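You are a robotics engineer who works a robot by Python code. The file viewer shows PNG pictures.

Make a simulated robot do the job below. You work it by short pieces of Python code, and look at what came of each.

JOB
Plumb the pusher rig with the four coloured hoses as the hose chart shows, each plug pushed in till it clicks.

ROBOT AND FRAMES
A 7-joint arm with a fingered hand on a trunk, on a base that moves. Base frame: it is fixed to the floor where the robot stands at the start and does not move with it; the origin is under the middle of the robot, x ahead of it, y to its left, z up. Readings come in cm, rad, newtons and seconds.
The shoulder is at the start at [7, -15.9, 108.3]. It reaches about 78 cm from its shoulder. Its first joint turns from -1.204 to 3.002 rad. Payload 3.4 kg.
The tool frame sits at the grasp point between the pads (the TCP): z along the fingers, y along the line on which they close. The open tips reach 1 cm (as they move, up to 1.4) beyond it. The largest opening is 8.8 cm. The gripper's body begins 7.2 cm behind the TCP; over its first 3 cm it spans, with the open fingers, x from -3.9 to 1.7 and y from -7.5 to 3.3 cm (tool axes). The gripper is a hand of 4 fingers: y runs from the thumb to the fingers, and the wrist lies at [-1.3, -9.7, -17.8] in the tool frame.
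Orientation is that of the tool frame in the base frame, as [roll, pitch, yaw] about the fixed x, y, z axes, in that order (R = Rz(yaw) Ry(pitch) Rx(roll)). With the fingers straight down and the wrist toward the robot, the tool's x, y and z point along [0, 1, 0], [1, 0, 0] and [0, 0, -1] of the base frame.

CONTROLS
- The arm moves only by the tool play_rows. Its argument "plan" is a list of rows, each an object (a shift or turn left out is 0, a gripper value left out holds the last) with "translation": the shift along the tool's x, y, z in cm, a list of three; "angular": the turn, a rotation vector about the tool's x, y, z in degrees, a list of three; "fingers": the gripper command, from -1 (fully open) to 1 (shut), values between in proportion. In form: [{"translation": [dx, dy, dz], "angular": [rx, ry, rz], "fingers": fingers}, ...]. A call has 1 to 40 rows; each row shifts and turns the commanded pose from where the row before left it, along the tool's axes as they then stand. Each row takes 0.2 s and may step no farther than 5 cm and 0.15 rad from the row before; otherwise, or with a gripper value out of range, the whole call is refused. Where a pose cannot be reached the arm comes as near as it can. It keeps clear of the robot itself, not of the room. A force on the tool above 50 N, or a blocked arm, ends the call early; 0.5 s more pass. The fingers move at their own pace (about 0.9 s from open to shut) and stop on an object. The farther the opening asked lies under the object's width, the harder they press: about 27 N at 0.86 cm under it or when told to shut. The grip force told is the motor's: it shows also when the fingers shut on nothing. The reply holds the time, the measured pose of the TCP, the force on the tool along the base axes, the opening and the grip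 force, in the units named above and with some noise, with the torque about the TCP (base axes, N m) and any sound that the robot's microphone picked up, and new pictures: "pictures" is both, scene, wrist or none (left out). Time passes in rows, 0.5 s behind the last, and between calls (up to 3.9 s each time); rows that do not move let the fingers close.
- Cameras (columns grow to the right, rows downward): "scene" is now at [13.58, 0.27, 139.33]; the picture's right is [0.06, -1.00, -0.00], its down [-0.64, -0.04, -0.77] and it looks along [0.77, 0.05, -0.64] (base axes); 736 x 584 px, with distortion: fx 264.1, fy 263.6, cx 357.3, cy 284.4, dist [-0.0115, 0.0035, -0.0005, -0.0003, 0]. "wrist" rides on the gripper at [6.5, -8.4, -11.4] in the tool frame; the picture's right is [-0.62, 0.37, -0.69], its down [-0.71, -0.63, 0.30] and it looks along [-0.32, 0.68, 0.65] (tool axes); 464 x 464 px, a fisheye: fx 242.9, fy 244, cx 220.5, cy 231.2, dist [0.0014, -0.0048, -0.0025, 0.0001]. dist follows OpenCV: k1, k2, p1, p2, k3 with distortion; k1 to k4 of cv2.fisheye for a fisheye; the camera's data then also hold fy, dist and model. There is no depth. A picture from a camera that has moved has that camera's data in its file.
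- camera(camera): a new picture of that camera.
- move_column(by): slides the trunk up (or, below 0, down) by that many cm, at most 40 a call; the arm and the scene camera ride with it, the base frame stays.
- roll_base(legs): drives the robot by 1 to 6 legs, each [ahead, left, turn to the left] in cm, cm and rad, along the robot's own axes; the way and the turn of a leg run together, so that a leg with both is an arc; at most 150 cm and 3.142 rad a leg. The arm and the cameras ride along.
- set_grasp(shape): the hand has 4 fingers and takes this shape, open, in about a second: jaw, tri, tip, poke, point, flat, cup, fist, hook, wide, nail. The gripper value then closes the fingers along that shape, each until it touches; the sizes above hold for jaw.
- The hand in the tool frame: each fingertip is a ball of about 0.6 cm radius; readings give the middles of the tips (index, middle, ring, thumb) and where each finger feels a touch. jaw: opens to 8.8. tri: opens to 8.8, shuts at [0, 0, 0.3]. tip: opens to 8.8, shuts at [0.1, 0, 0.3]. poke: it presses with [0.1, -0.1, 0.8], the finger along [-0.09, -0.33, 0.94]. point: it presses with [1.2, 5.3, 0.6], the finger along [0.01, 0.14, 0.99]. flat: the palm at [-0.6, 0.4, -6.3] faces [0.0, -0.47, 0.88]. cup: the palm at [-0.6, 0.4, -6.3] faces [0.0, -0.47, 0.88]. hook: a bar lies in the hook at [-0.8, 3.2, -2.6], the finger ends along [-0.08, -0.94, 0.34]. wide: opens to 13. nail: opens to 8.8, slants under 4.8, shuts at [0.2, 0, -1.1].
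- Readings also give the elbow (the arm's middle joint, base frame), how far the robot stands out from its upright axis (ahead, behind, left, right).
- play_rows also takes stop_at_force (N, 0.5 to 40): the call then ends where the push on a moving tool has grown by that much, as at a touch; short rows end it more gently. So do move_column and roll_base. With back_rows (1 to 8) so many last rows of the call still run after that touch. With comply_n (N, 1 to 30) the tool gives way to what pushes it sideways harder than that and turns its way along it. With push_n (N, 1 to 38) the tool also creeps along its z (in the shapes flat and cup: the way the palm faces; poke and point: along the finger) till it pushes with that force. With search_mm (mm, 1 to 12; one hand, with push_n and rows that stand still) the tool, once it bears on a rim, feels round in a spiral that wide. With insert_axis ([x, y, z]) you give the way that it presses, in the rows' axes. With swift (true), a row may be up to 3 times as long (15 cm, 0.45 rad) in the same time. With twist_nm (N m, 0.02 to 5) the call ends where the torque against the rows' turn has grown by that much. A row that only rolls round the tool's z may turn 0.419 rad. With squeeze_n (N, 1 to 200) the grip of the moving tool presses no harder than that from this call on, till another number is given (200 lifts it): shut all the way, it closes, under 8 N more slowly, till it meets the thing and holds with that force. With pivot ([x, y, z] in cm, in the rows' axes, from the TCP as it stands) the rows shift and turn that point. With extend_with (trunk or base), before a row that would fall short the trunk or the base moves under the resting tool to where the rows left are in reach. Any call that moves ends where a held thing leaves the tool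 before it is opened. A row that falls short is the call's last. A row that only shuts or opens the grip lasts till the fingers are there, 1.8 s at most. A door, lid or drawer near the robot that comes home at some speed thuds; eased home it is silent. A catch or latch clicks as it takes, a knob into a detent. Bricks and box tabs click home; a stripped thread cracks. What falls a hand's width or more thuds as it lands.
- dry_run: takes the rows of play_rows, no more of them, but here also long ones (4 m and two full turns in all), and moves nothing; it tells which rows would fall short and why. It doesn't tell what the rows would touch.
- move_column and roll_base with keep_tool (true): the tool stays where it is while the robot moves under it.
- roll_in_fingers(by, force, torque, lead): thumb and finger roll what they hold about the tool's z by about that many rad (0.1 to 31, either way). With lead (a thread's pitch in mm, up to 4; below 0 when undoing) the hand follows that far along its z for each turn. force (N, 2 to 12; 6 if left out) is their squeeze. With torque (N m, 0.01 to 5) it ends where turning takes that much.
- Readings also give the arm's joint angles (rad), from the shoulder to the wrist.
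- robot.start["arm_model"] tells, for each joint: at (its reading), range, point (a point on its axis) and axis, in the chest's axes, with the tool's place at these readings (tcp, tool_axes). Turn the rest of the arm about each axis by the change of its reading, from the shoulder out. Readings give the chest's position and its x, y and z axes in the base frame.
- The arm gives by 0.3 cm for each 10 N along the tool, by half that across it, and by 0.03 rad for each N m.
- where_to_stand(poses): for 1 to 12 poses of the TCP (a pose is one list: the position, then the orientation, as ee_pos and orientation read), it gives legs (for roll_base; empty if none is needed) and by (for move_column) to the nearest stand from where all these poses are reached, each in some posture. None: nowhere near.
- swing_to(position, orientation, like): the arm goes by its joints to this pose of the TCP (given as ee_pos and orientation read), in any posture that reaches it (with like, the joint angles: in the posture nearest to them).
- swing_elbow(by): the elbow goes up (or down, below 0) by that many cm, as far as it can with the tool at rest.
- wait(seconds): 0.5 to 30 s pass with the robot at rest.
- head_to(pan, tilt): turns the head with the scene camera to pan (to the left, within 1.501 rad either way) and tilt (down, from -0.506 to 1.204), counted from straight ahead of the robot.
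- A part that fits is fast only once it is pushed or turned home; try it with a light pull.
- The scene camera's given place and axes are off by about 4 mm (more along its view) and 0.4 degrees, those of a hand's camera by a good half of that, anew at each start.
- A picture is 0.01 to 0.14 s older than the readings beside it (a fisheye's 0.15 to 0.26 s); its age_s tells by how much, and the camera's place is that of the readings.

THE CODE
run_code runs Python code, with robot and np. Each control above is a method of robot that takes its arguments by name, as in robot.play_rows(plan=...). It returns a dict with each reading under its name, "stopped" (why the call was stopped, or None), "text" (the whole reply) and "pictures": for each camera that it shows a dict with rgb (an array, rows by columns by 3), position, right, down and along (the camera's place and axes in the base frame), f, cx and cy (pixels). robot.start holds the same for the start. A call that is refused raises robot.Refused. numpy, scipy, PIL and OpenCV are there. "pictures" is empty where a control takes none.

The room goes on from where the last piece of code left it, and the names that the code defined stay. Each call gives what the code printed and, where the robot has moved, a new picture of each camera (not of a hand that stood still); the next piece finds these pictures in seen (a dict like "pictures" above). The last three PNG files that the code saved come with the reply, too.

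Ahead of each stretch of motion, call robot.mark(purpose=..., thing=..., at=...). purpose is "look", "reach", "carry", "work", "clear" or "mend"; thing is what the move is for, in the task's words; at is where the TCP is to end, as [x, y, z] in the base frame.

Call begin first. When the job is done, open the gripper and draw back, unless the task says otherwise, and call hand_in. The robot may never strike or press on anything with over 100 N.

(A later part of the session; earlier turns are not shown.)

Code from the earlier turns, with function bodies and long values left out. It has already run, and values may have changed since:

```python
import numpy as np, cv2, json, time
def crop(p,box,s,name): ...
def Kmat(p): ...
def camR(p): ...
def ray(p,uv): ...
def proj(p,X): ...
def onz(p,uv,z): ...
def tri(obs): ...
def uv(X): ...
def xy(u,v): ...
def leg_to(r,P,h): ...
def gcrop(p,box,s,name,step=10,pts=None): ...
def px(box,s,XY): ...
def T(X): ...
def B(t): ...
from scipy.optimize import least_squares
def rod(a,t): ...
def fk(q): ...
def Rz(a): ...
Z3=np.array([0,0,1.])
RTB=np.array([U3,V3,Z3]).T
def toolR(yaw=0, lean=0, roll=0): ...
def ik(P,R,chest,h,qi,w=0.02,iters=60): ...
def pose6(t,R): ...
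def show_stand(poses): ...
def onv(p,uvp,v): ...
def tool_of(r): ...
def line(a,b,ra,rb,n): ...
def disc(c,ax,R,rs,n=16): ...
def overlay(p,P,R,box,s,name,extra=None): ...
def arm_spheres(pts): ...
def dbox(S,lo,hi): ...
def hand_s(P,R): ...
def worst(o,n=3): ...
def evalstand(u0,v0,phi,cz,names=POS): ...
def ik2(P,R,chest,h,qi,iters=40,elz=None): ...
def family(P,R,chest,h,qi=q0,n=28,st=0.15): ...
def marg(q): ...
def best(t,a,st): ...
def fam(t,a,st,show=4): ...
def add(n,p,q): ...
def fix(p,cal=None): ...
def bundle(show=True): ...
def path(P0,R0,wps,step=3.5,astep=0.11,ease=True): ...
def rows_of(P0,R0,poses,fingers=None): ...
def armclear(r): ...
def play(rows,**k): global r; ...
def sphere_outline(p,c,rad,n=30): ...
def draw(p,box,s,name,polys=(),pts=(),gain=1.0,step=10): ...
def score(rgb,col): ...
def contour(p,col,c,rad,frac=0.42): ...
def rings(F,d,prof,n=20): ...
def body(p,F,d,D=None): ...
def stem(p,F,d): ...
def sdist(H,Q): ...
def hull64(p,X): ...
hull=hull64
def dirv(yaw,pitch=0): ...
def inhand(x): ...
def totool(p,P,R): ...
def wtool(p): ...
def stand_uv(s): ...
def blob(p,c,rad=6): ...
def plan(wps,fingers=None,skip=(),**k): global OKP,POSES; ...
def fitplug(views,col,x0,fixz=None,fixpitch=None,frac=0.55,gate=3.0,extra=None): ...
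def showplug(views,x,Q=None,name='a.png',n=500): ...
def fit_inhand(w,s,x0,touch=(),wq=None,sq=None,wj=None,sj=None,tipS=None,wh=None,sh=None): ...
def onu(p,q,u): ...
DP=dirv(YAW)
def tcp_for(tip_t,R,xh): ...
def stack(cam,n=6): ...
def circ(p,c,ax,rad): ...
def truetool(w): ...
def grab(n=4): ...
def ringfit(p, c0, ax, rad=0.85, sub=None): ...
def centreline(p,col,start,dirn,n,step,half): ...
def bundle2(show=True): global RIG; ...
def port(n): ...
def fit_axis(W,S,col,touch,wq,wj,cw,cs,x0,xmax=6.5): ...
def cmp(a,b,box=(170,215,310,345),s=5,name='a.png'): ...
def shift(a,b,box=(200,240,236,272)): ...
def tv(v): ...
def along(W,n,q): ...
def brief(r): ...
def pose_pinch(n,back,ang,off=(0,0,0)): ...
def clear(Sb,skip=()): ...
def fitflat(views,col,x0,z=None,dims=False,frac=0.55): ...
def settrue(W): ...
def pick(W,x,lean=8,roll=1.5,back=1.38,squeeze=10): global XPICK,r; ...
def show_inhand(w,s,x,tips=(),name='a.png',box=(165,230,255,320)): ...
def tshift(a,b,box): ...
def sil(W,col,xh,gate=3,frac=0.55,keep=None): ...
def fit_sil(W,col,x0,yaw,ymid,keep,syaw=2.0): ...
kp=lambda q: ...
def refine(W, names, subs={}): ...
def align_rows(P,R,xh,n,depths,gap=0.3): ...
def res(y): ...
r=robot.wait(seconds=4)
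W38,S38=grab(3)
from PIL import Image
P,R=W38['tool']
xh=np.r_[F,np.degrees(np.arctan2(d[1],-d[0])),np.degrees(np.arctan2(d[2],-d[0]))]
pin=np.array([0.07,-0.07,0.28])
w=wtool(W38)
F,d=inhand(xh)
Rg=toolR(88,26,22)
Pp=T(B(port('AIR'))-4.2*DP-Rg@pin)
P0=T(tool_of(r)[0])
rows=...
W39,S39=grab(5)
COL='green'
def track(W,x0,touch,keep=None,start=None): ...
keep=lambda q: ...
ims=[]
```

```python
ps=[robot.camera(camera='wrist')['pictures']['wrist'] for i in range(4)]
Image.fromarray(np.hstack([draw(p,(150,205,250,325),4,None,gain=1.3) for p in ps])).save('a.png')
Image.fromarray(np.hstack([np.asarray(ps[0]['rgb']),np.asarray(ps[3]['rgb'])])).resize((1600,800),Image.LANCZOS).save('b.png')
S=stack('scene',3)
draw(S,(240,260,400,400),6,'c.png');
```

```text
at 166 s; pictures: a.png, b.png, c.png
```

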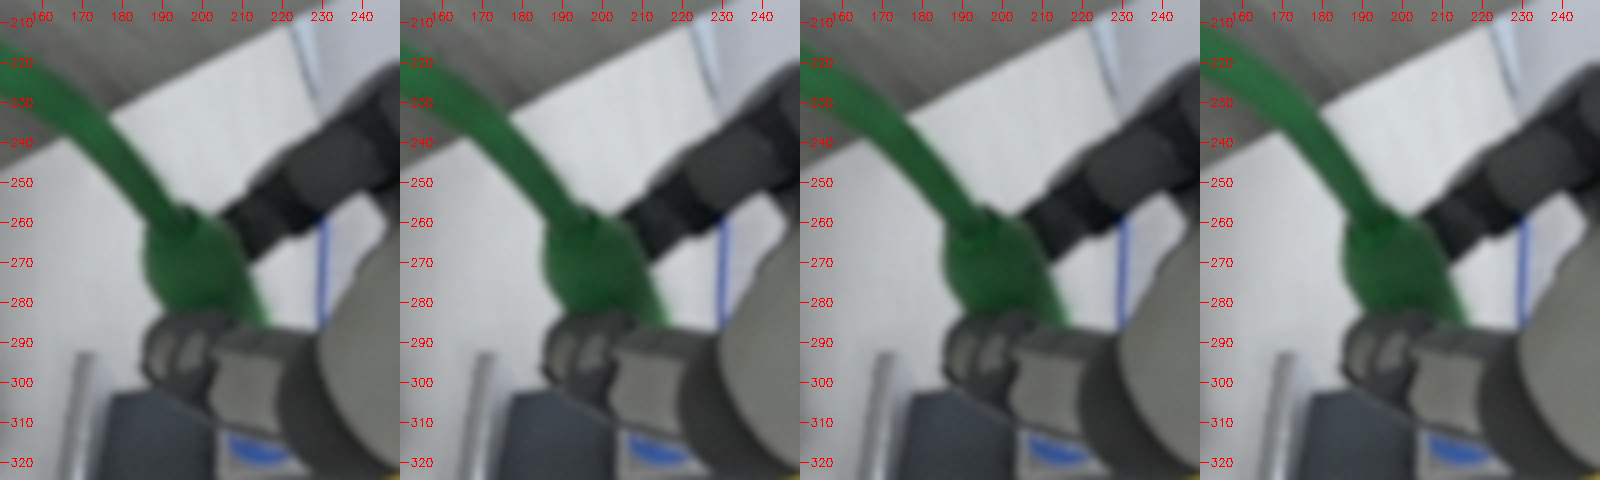

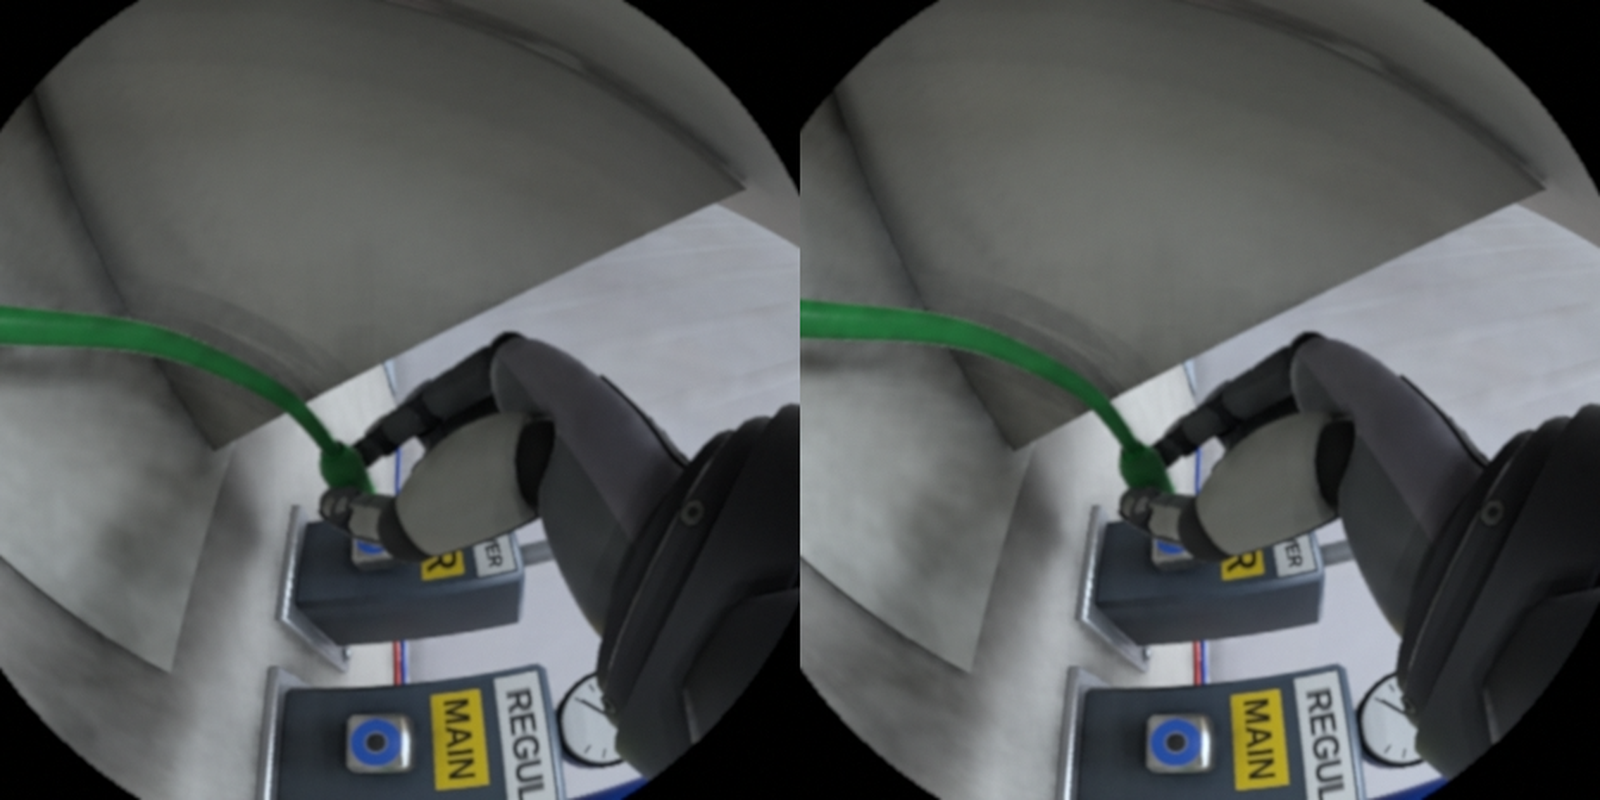

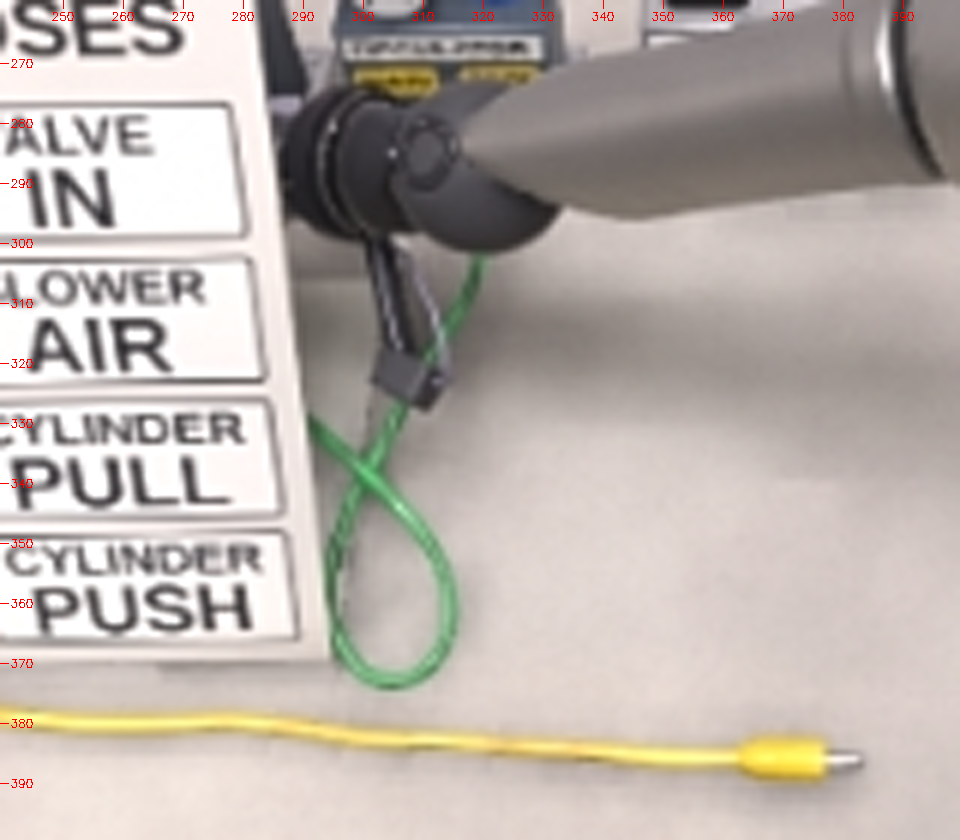

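```python
from scipy.ndimage import map_coordinates as mc
def edges(W,H,half=3.5,keep=None,n=70):
    # sub-pixel outline along the normals of the model outline H, by colour change from inside to outside
    img=np.asarray(W['rgb'],float); lum=img@[0.299,0.587,0.114]
    Hc=np.vstack([H,H[:1]]); L=np.r_[0,np.cumsum(np.linalg.norm(np.diff(Hc,axis=0),axis=1))]; s=np.linspace(0,L[-1],n,endpoint=False)
    f=lambda s:np.c_[np.interp(s%L[-1],L,Hc[:,0]),np.interp(s%L[-1],L,Hc[:,1])]
    Q=f(s); Tg=f(s+1)-f(s-1); N=np.c_[Tg[:,1],-Tg[:,0]]; N/=np.linalg.norm(N,axis=1)[:,None]; N*=np.sign(((Q-Q.mean(0))*N).sum(1))[:,None]
    t=np.linspace(-half,half,57); out=[]
    for q,nn in zip(Q,N):
        if keep is not None and not keep(q[None])[0]: continue
        pts=q+t[:,None]*nn; v=mc(lum,[pts[:,1],pts[:,0]],order=3,prefilter=True) if False else mc(lum,[pts[:,1],pts[:,0]],order=1)
        a,b=v[:6].mean(),v[-6:].mean()
        if abs(a-b)<25: continue
        fr=np.clip((v-b)/(a-b),0,1); out.append(q+nn*(-half+2*half*fr.mean()))
    return np.array(out)
rr=robot.wait(seconds=0.5); r=rr; print(rr['fingertips'],rr['touch'])
W40=stack('wrist',2); W40['tool']=truetool(W40)
w=wtool(W40); x=xh.copy(); x[0]-=0.1
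keep=lambda q:((q[:,1]<278)&(q[:,0]<196)&(q[:,1]>262))|((q[:,0]>205)&(q[:,1]<283)&(q[:,1]>272))|((q[:,0]>194)&(q[:,0]<205)&(q[:,1]<262))
tc=np.mean([t for t in rr['touch'] if t is not None and len(np.shape(t))==1],0); print(tc)
def fit_pinch(W,x,tc,back,keep,yaw=None,sy=3,sb=0.08,its=(5,3.5,3.5)):
    w=wtool(W)
    for h in its:
        F,d=inhand(x); q=edges(W,body(w,F,d),h,keep)
        def res(x):
            F,d=inhand(x); v=tc-F; o=[sdist(body(w,F,d),q)*1.5,(v-(v@d)*d)/0.07,[(-(v@d)-back)/sb]]
            if yaw is not None: o.append([(x[3]-yaw)/sy])
            return np.concatenate(o)
        x=least_squares(res,x,loss='soft_l1').x
    F,d=inhand(x); print('x',x.round(2),'tip',(F+1.5*d).round(2),'back',round(-((tc-F)@d),2),'off',((tc-F)-((tc-F)@d)*d).round(2),'rms',np.sqrt(np.mean(sdist(body(w,F,d),q)**2)).round(2))
    return x,q
x40,q=fit_pinch(W40,x,tc,1.15,keep)
F,d=inhand(x40)
Image.fromarray(np.hstack([draw(W40,(165,235,245,325),9,None,[body(w,F,d),stem(w,F,d)],q,gain=1.3),draw(W40,(165,235,245,325),9,None,gain=1.8)])).save('a.png')
```

```text
[[-0.03, 1.03, 0.48], [-0.7, -0.25, -4.84], [-2.1, -0.44, -5.47], [0.12, -1.26, 0.22]] [[-0.03, 0.68, 0.44], None, None, [0.07, -0.84, 0.14]]
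[ 0.02 -0.08  0.29]
x [-0.75  0.08  1.12 15.2  38.73] tip [-1.9   0.39  2.03] back 1.13 off [-0.09  0.07 -0.14] rms 0.3
at 172 s; pictures: scene, wrist, a.png
```

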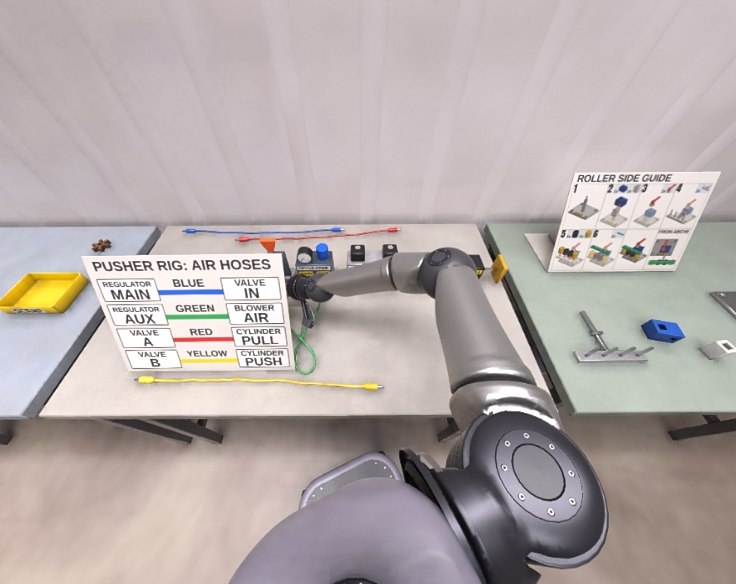

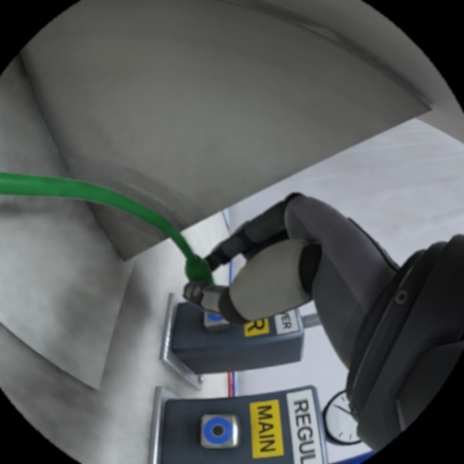

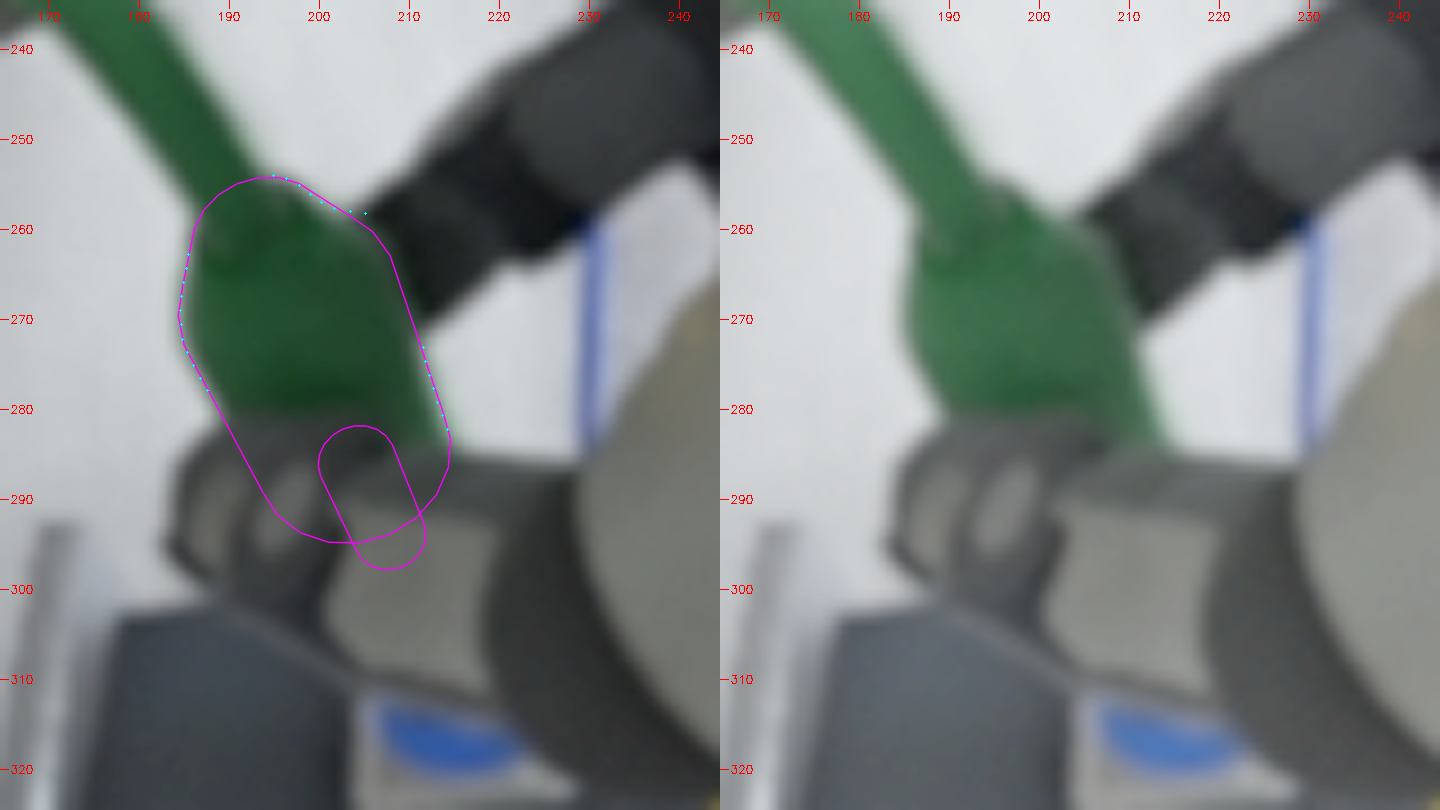

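```python
def tipinfo(P,R,x,n):
    F,d=inhand(x); tip=P+R@(F+1.5*d); dw=RTB.T@(R@d); e=tip-(B(port(n))-0.1*DP); lat=np.cross(DP,Z3)
    print('tip: right %.2f, along %.2f, up %.2f | yaw %.1f pitch %.1f'%(e@lat,e@DP,e[2],np.degrees(np.arctan2(dw[1],dw[0])),np.degrees(np.arcsin(dw[2])))); return e
def aim(P,R,x,n,gap,part=1.0):
    F,d=inhand(x); tip=F+1.5*d; dw=R@d; ax=np.cross(dw,DP); ang=np.arcsin(np.linalg.norm(ax)); Rn=rod(ax/np.linalg.norm(ax),ang*part)@R
    return B(port(n))-(0.1+gap)*DP-Rn@tip,Rn
P,R=refine(W40,['MAIN']); print(T(P),T(r['ee_pos']))
tipinfo(P,R,x40,'AIR')
Pn,Rn=aim(P,R,x40,'AIR',0.5,0.55)
print(T(Pn),worst(clear(hand_s(Pn,Rn),('table',)),3))
rows=rows_of(P,R,path(P,R,[(Pn,Rn)],step=0.5,astep=0.04))
print(len(rows),robot.dry_run(plan=rows)['text'].split('fingertips')[0])
```

```text
pose correction [0.096 0.022 0.05 ] [array([-1.1, -1.8])]
[50.821 30.003 87.489] [50.745 29.997 87.35 ]
tip: right -0.61, along -1.44, up -0.30 | yaw 104.1 pitch -7.1
[51.065 30.817 87.606] [('rib', 1.0, 27), ('chart', 1.4, 18), ('fAIR', 2.9, 59)]
6 every row is in reach
at 177 s; pictures: scene, wrist
```

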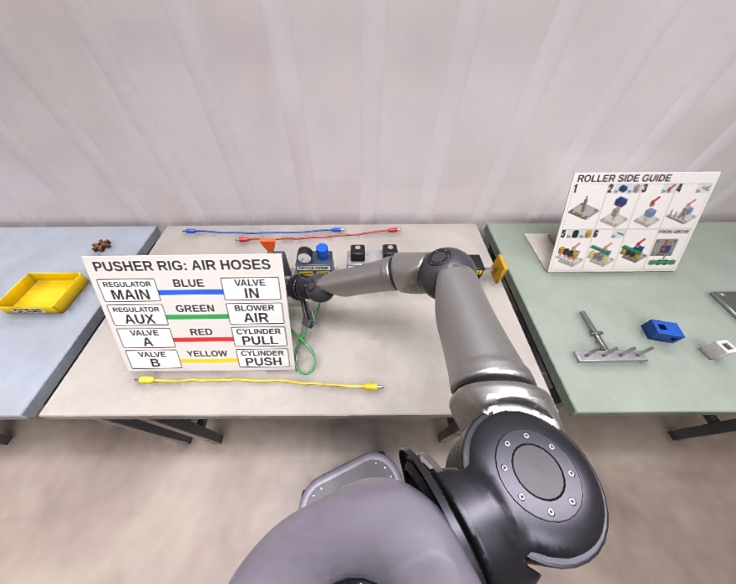

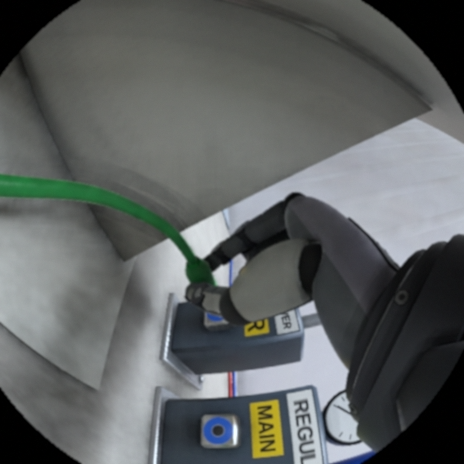

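```python
robot.mark(purpose='carry',thing='green hose plug to blower AIR',at=Pn.tolist())
play(rows+[{},{}])
def touchmid(r): return np.mean([t for t in r['touch'] if t is not None],0)
W41=stack('wrist',2); W41['tool']=truetool(W41); w=wtool(W41)
x41,q=fit_pinch(W41,x40,(touchmid(r)+tc)/2,1.15,keep)
P,R=refine(W41,['MAIN']); print(T(P),T(r['ee_pos'])); tipinfo(P,R,x41,'AIR')
F,d=inhand(x41)
Image.fromarray(np.hstack([draw(W41,(165,235,245,325),9,None,[body(w,F,d),stem(w,F,d),hull(fix(W41),rings(B(port('AIR')),DP,[(0,0.9)],30)),hull(fix(W41),rings(B(port('AIR')),DP,[(0,0.33)],30))],q,gain=1.3),draw(W41,(165,235,245,325),9,None,gain=1.8)])).save('a.png')
```

```text
t 178.9 | TCP [51.07 30.75 87.5 ] F(u,v,z) [ 0.1 -0.3 -0.1] mean [ 0.4 -0.3 -0.3] open 1.2 grip 10.1
  q [1.543, 0.463, 0.942, 1.466, -0.391, 0.412, -1.457] elbow [ 88.  14. 116.] base [ 75.6 -27. ] 21.5 chest z 118.47
   fingertips: [[-0.03, 1.03, 0.48], [-0.7, -0.25, -4.84], [-2.1, -0.44, -5.47], [-0.02, -1.38, 0.17]]
   touch: [[-0.02, 0.71, 0.26], -, -, [0.12, -0.9, 0.27]]
x [-0.84  0.09  1.01 16.4  37.52] tip [-2.    0.43  1.9 ] back 1.15 off [-0.01  0.09 -0.05] rms 0.32
pose correction [0.106 0.003 0.015] [array([-0.4, -2. ])]
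[51.099 30.799 87.581] [51.065 30.752 87.5  ]
tip: right 0.06, along -0.51, up 0.14 | yaw 96.6 pitch -1.7
at 180 s; pictures: scene, wrist, a.png
```

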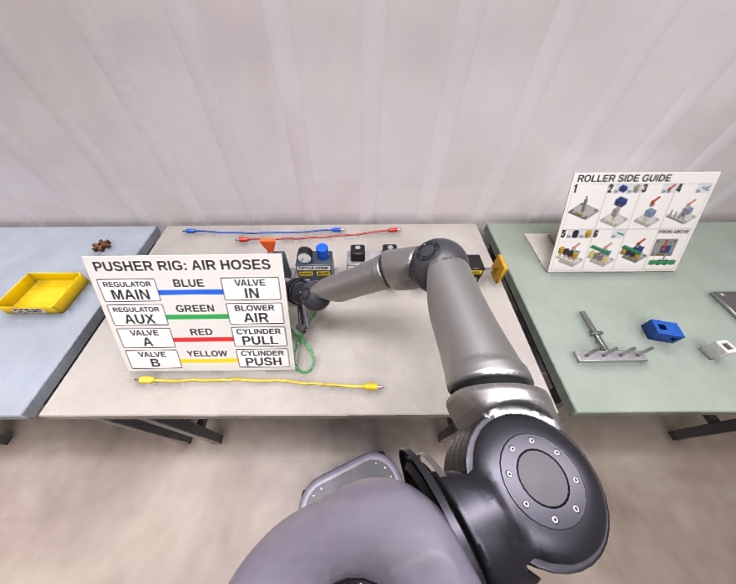

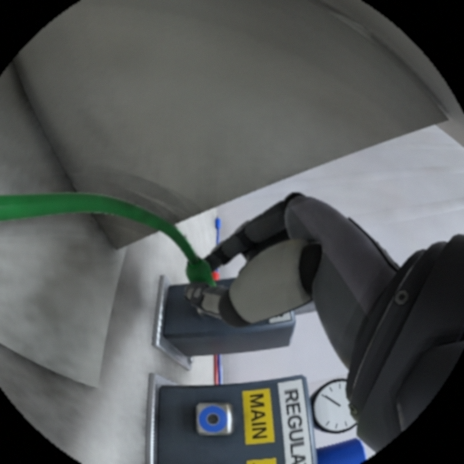

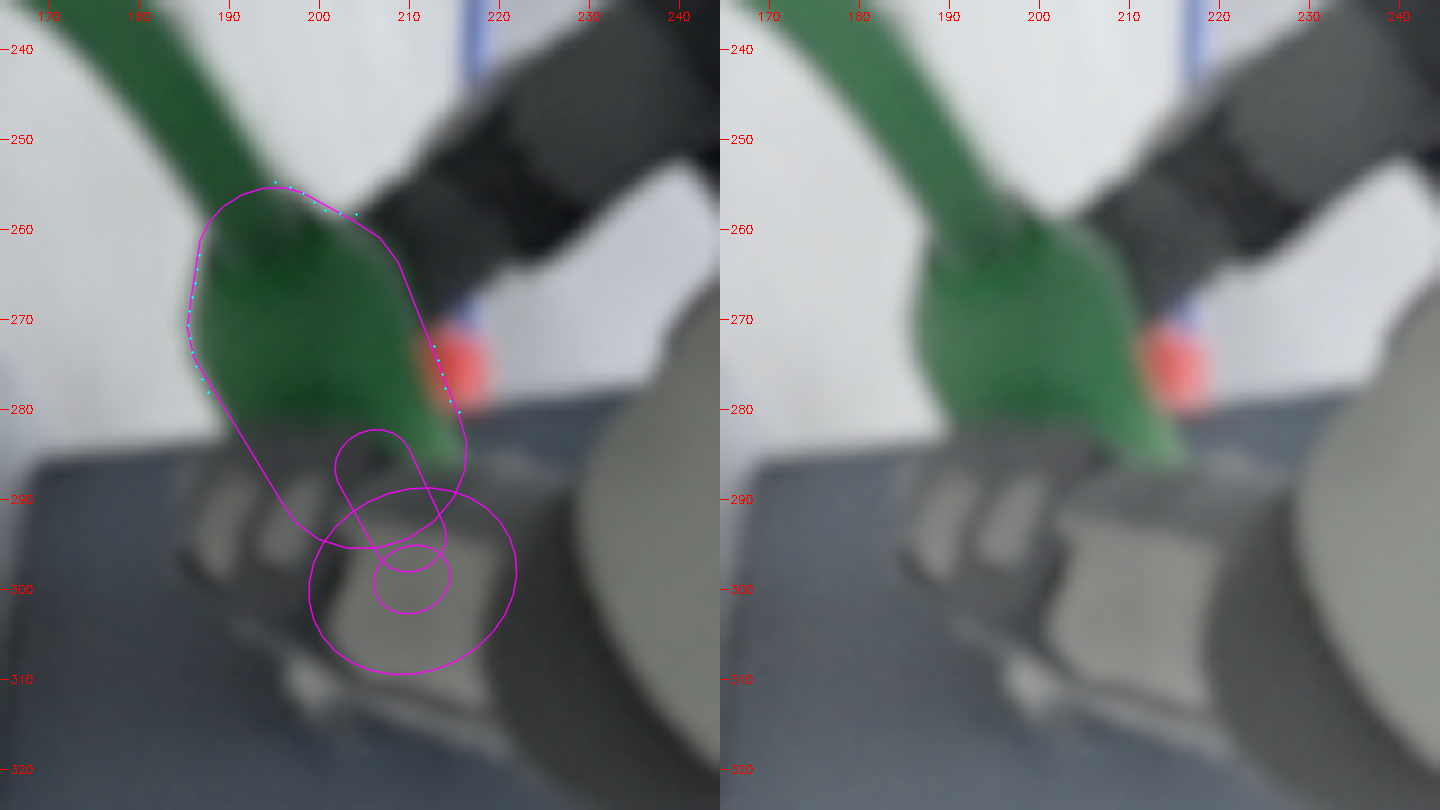

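```python
lat=np.cross(DP,Z3)
P1=P+0.3*DP-0.04*lat-0.08*Z3
poses=[(P1,R)]+[(P1+DP*0.14*k-lat*0.02*max(k-3,0),R) for k in range(1,9)]
robot.mark(purpose='work',thing='green plug into blower AIR',at=poses[-1][0].tolist())
play(rows_of(P,R,poses)+[{},{}],stop_at_force=2.0)
W42=stack('wrist',2); W42['tool']=truetool(W42); w=wtool(W42)
cmp(W41,W42,box=(165,235,245,325),s=9)
P,R=refine(W42,['MAIN']); print(T(P),T(r['ee_pos'])); tipinfo(P,R,x41,'AIR')
```

```text
t 181.8 | TCP [51.04 30.88 87.35] F(u,v,z) [-0.3 -0.8 -0.1] mean None open 1.18 grip 10.4
  q [1.539, 0.461, 0.944, 1.454, -0.4, 0.403, -1.452] elbow [ 87.  13. 116.] base [ 75.6 -27. ] 21.5 chest z 118.47
   fingertips: [[0.11, 1.03, 0.26], [-0.7, -0.25, -4.84], [-2.1, -0.44, -5.47], [0.12, -1.36, 0.2]]
   touch: [[0.06, 0.7, 0.35], -, -, [0.1, -0.86, 0.19]]
   stopped in row 3: the force on the tool changed by as much as was asked; the commanded pose now lies on the row's line, as far along as the tool got
pose correction [0.133 0.035 0.162] [array([-3.4, -2.5])]
[51.087 31.062 87.486] [51.042 30.885 87.35 ]
tip: right 0.05, along -0.24, up 0.04 | yaw 96.7 pitch -1.8
at 183 s; pictures: scene, wrist, a.png
```

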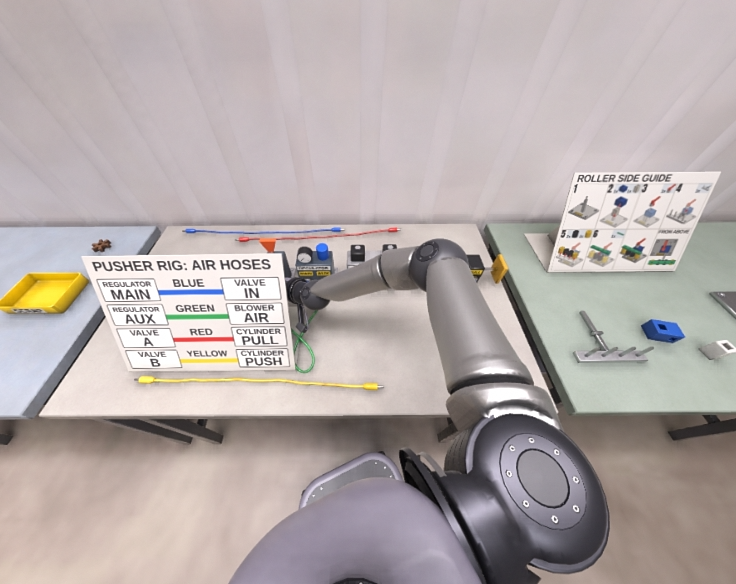

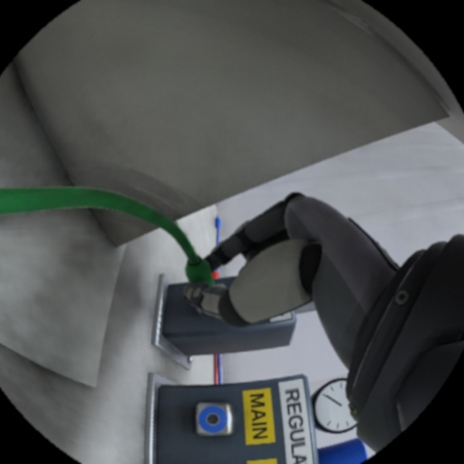

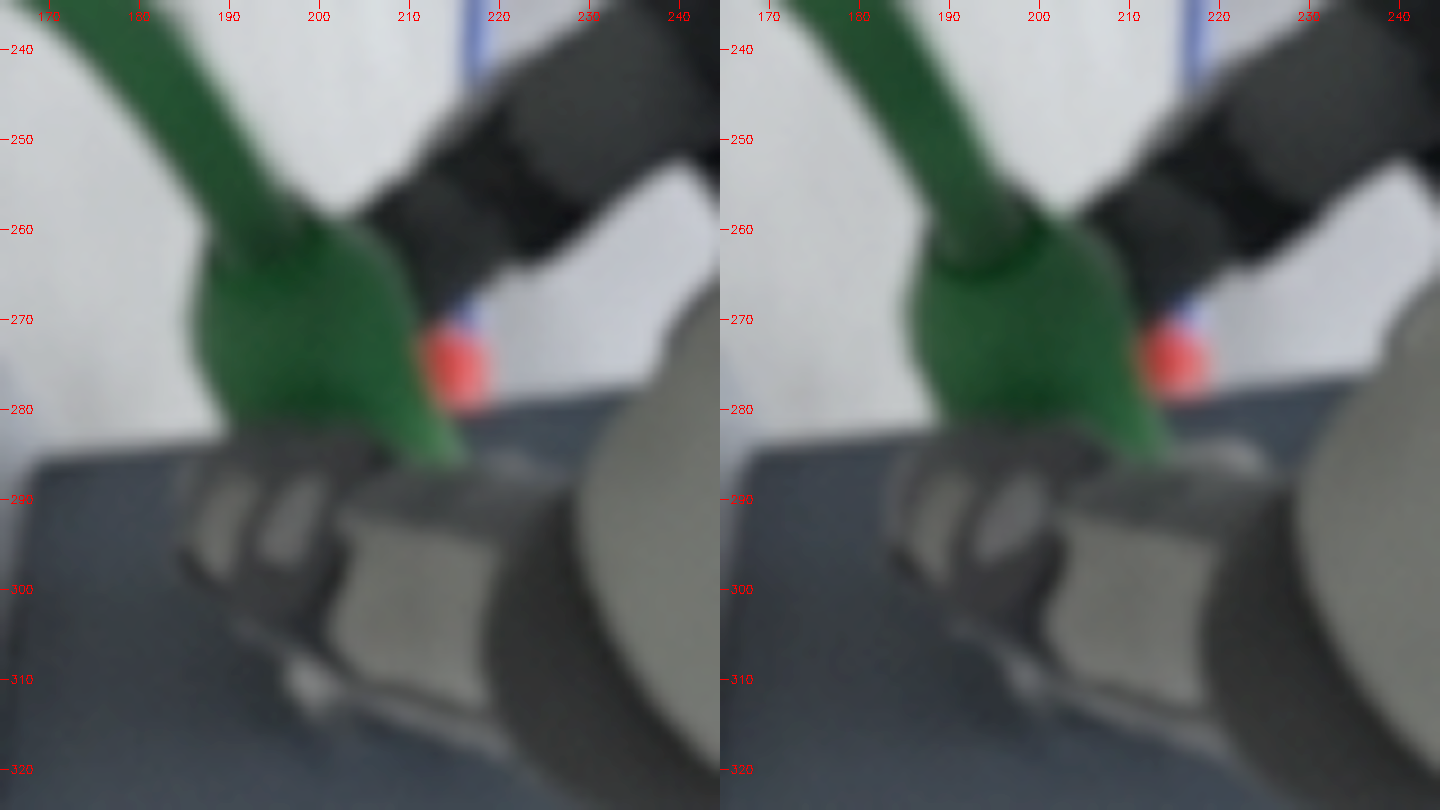

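```python
r=robot.wait(seconds=1.0); brief(r)
tc=np.array([0.05,-0.09,0.27])
keep2=lambda q:((q[:,1]<280)&(q[:,0]<196)&(q[:,1]>260))|((q[:,0]>194)&(q[:,0]<202)&(q[:,1]<262))
for back in (1.15,1.3,1.45,1.6):
    x,q=fit_pinch(W42,x41,tc,back,keep,sb=0.02); tipinfo(P,R,x,'AIR')
Image.fromarray(np.asarray(W42['rgb'])).resize((1160,1160),Image.LANCZOS).save('a.png')
```

```text
t 188.3 | TCP [51.   30.91 87.35] F(u,v,z) [ 1.4 -0.4 -0.6] mean [ 0.2 -0.  -0.4] open 1.18 grip 9.9
  q [1.539, 0.459, 0.944, 1.452, -0.398, 0.403, -1.452] elbow [ 87.  13. 116.] base [ 75.6 -27. ] 21.5 chest z 118.47
   fingertips: [[0.11, 1.03, 0.26], [-0.7, -0.25, -4.84], [-2.1, -0.44, -5.47], [0.12, -1.36, 0.2]]
   touch: [[-0.06, 0.67, 0.33], -, -, [0.07, -0.87, 0.18]]
x [-0.88  0.15  0.9  16.13 33.81] tip [-2.09  0.5   1.71] back 1.15 off [ 0.    0.03 -0.  ] rms 0.59
tip: right 0.06, along -0.26, up 0.27 | yaw 95.6 pitch 1.7
x [-1.06  0.12  0.92 11.88 30.05] tip [-2.33  0.39  1.66] back 1.3 off [ 0.    0.02 -0.01] rms 0.59
tip: right 0.25, along -0.10, up 0.38 | yaw 91.2 pitch 3.9
x [-1.24  0.06  0.9   7.31 25.36] tip [-2.59  0.23  1.54] back 1.45 off [-0.01  0.02 -0.02] rms 0.62
tip: right 0.50, along 0.03, up 0.53 | yaw 86.1 pitch 6.9
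x [-1.45 -0.08  0.82  1.19 19.4 ] tip [-2.86 -0.05  1.32] back 1.6 off [-0.01  0.02 -0.02] rms 0.65
tip: right 0.89, along 0.11, up 0.73 | yaw 78.7 pitch 10.3
at 189 s; pictures: scene, wrist, a.png
```

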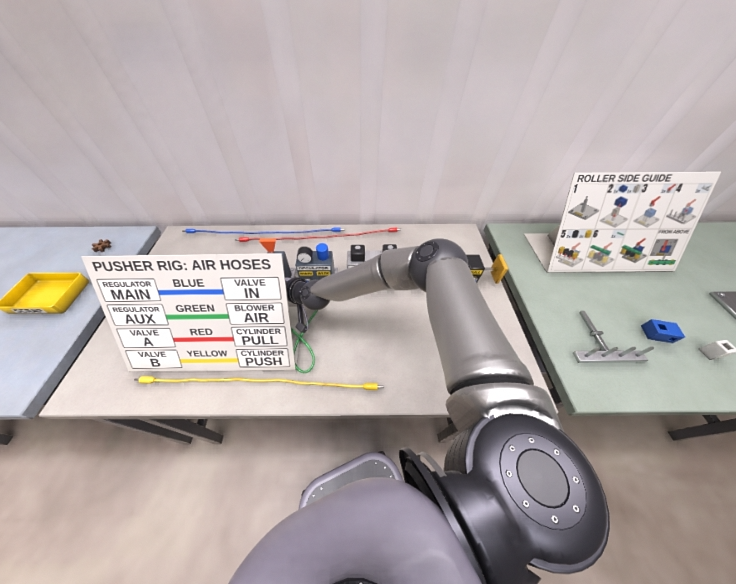

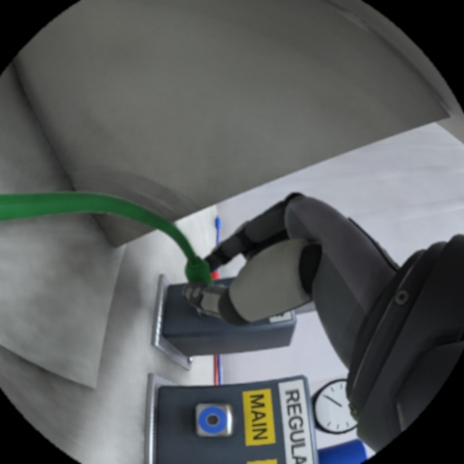

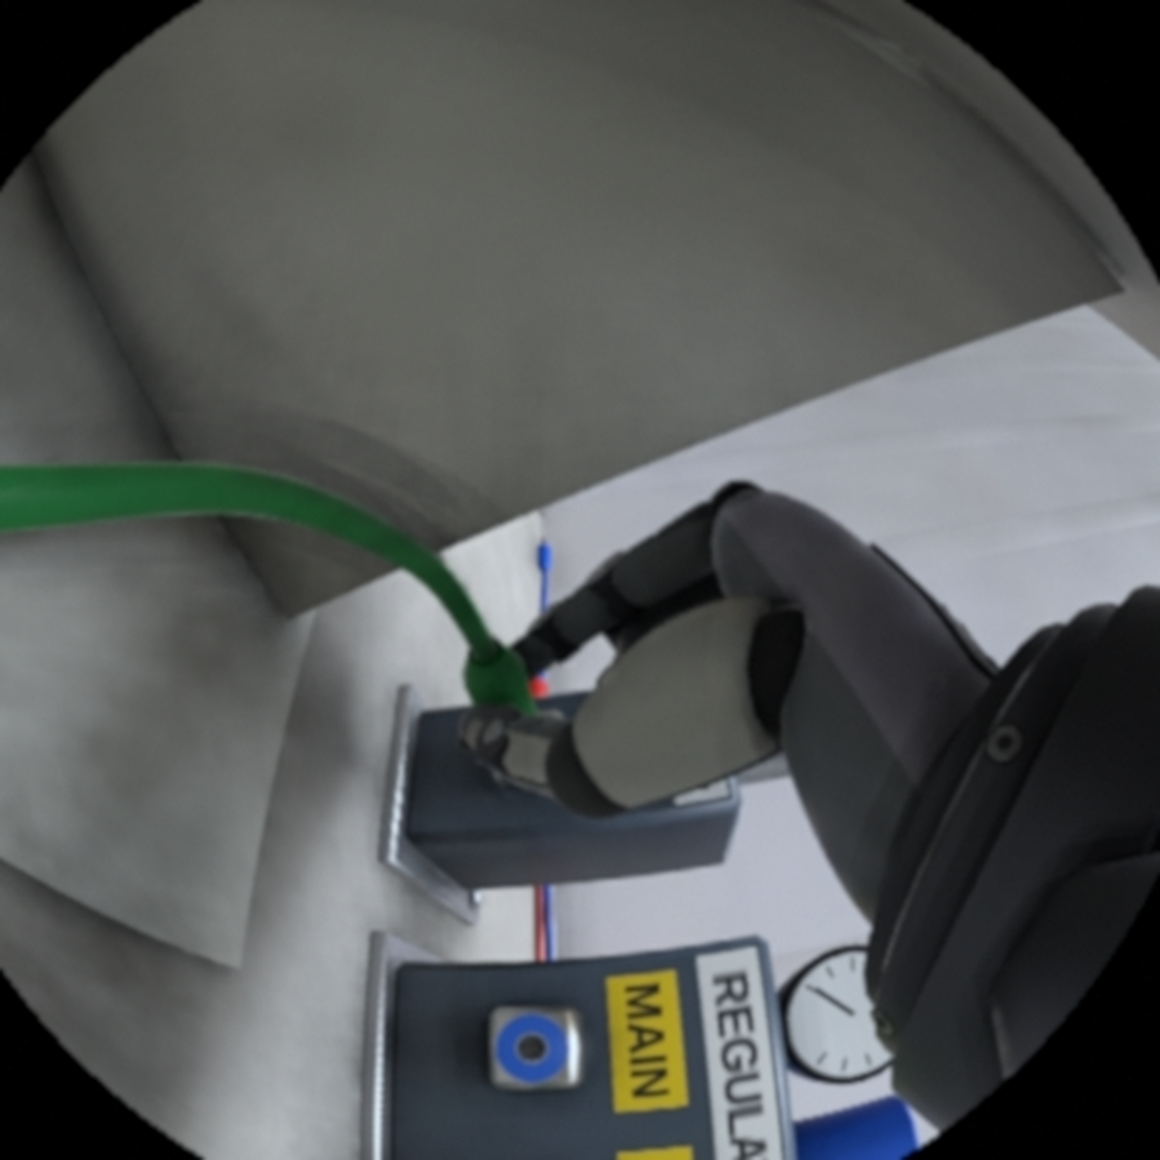

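```python
ps=[robot.camera(camera='wrist')['pictures']['wrist'] for i in range(3)]
W43=dict(ps[-1]); W43['rgb']=np.mean([np.asarray(p['rgb'],float) for p in ps],0).astype(np.uint8)
for k in ('position','right','down','along'): W43[k]=np.mean([p[k] for p in ps],0)
W43['tool']=truetool(W43); w=wtool(W43)
def ring(w,F,d,s,rad): return hull(w,rings(F,d,[(s,rad)],40))
def enh(W,box,s,polys=(),g=2.2):
    return draw(W,box,s,None,polys,gain=g)
ims=[]
for back in (1.1,1.4):
    x,q=fit_pinch(W43,x41,tc,back,keep,sb=0.02); F,d=inhand(x)
    ims.append(enh(W43,(178,248,222,292),11,[body(w,F,d),ring(w,F,d,-3.38,0.45),ring(w,F,d,-2.55,0.75)]))
ims.append(enh(W43,(178,248,222,292),11))
w38=wtool(W38); x=xh.copy(); x[1]-=0.04; x[2]+=0.05; F,d=inhand(x)
im2=[enh(W38,(178,244,222,288),11,[body(w38,F,d),ring(w38,F,d,-3.38,0.45),ring(w38,F,d,-2.55,0.75)],1.5),enh(W38,(178,244,222,288),11,g=1.5),enh(W40,(178,248,222,292),11)]
Image.fromarray(np.vstack([np.hstack(ims),np.hstack(im2)])).save('a.png')
```

```text
x [-0.81  0.25  0.86 21.29 31.99] tip [-2.01  0.72  1.62] back 1.1 off [-0.03  0.   -0.04] rms 0.67
x [-1.23  0.16  0.78 11.43 20.75] tip [-2.61  0.43  1.3 ] back 1.4 off [-0.01  0.01 -0.02] rms 0.84
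at 194 s; pictures: a.png
```

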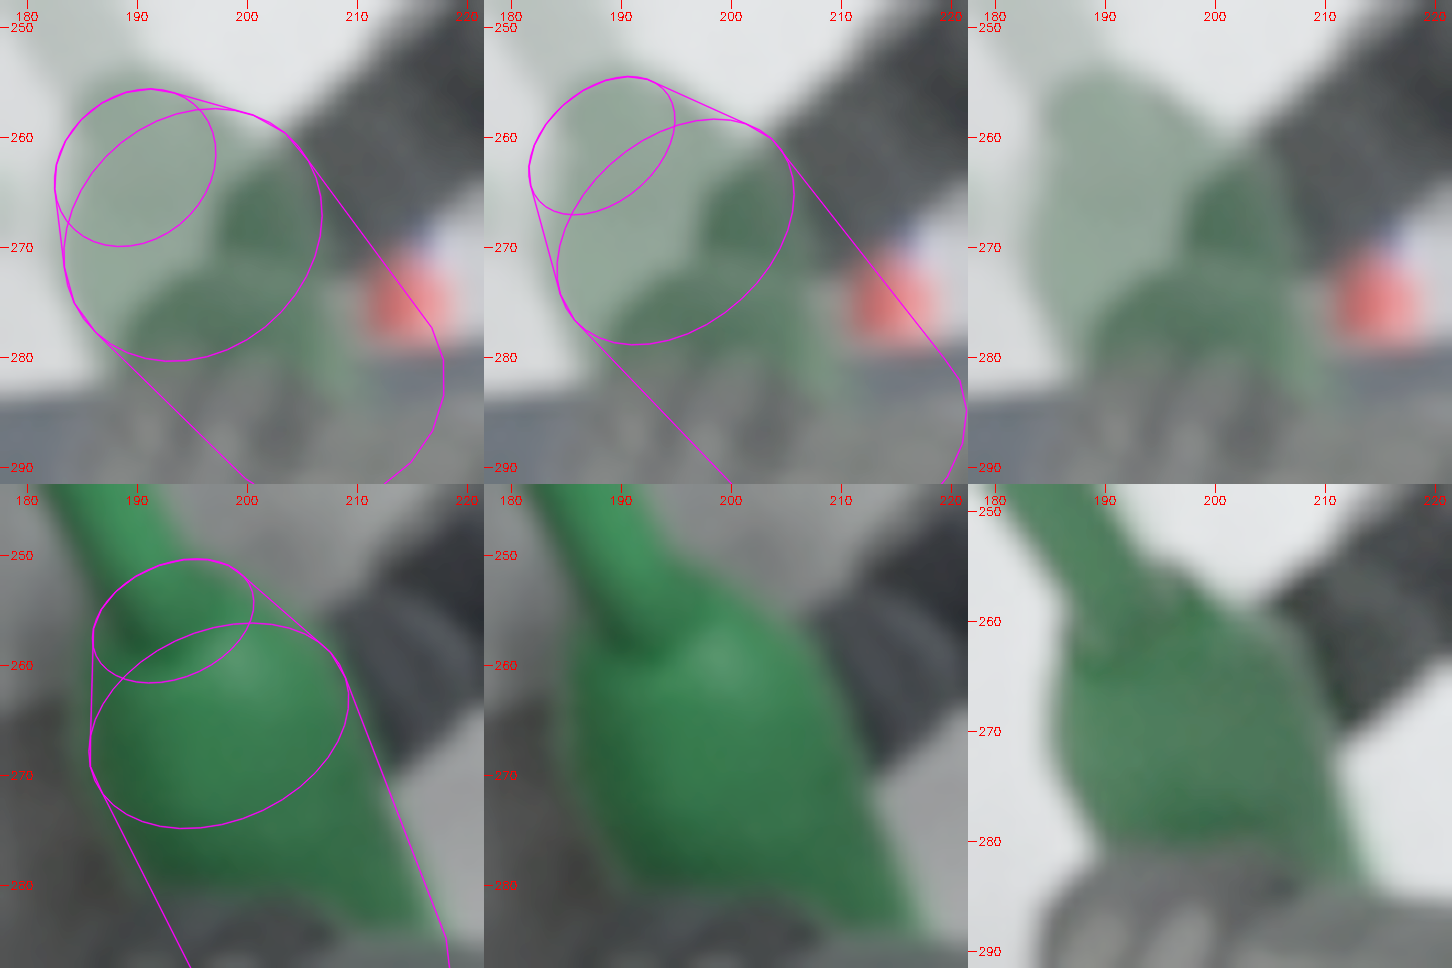

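```python
Image.fromarray(np.hstack([draw(p,(150,205,250,325),4,None,gain=1.3) for p in ps])).save('a.png')
W44,S44=grab(3)
Image.fromarray(np.asarray(W44['rgb'])).resize((1160,1160),Image.LANCZOS).save('b.png')
draw(S44,(240,260,400,400),6,'c.png');
```

```text
at 194 s; pictures: a.png, b.png, c.png
```

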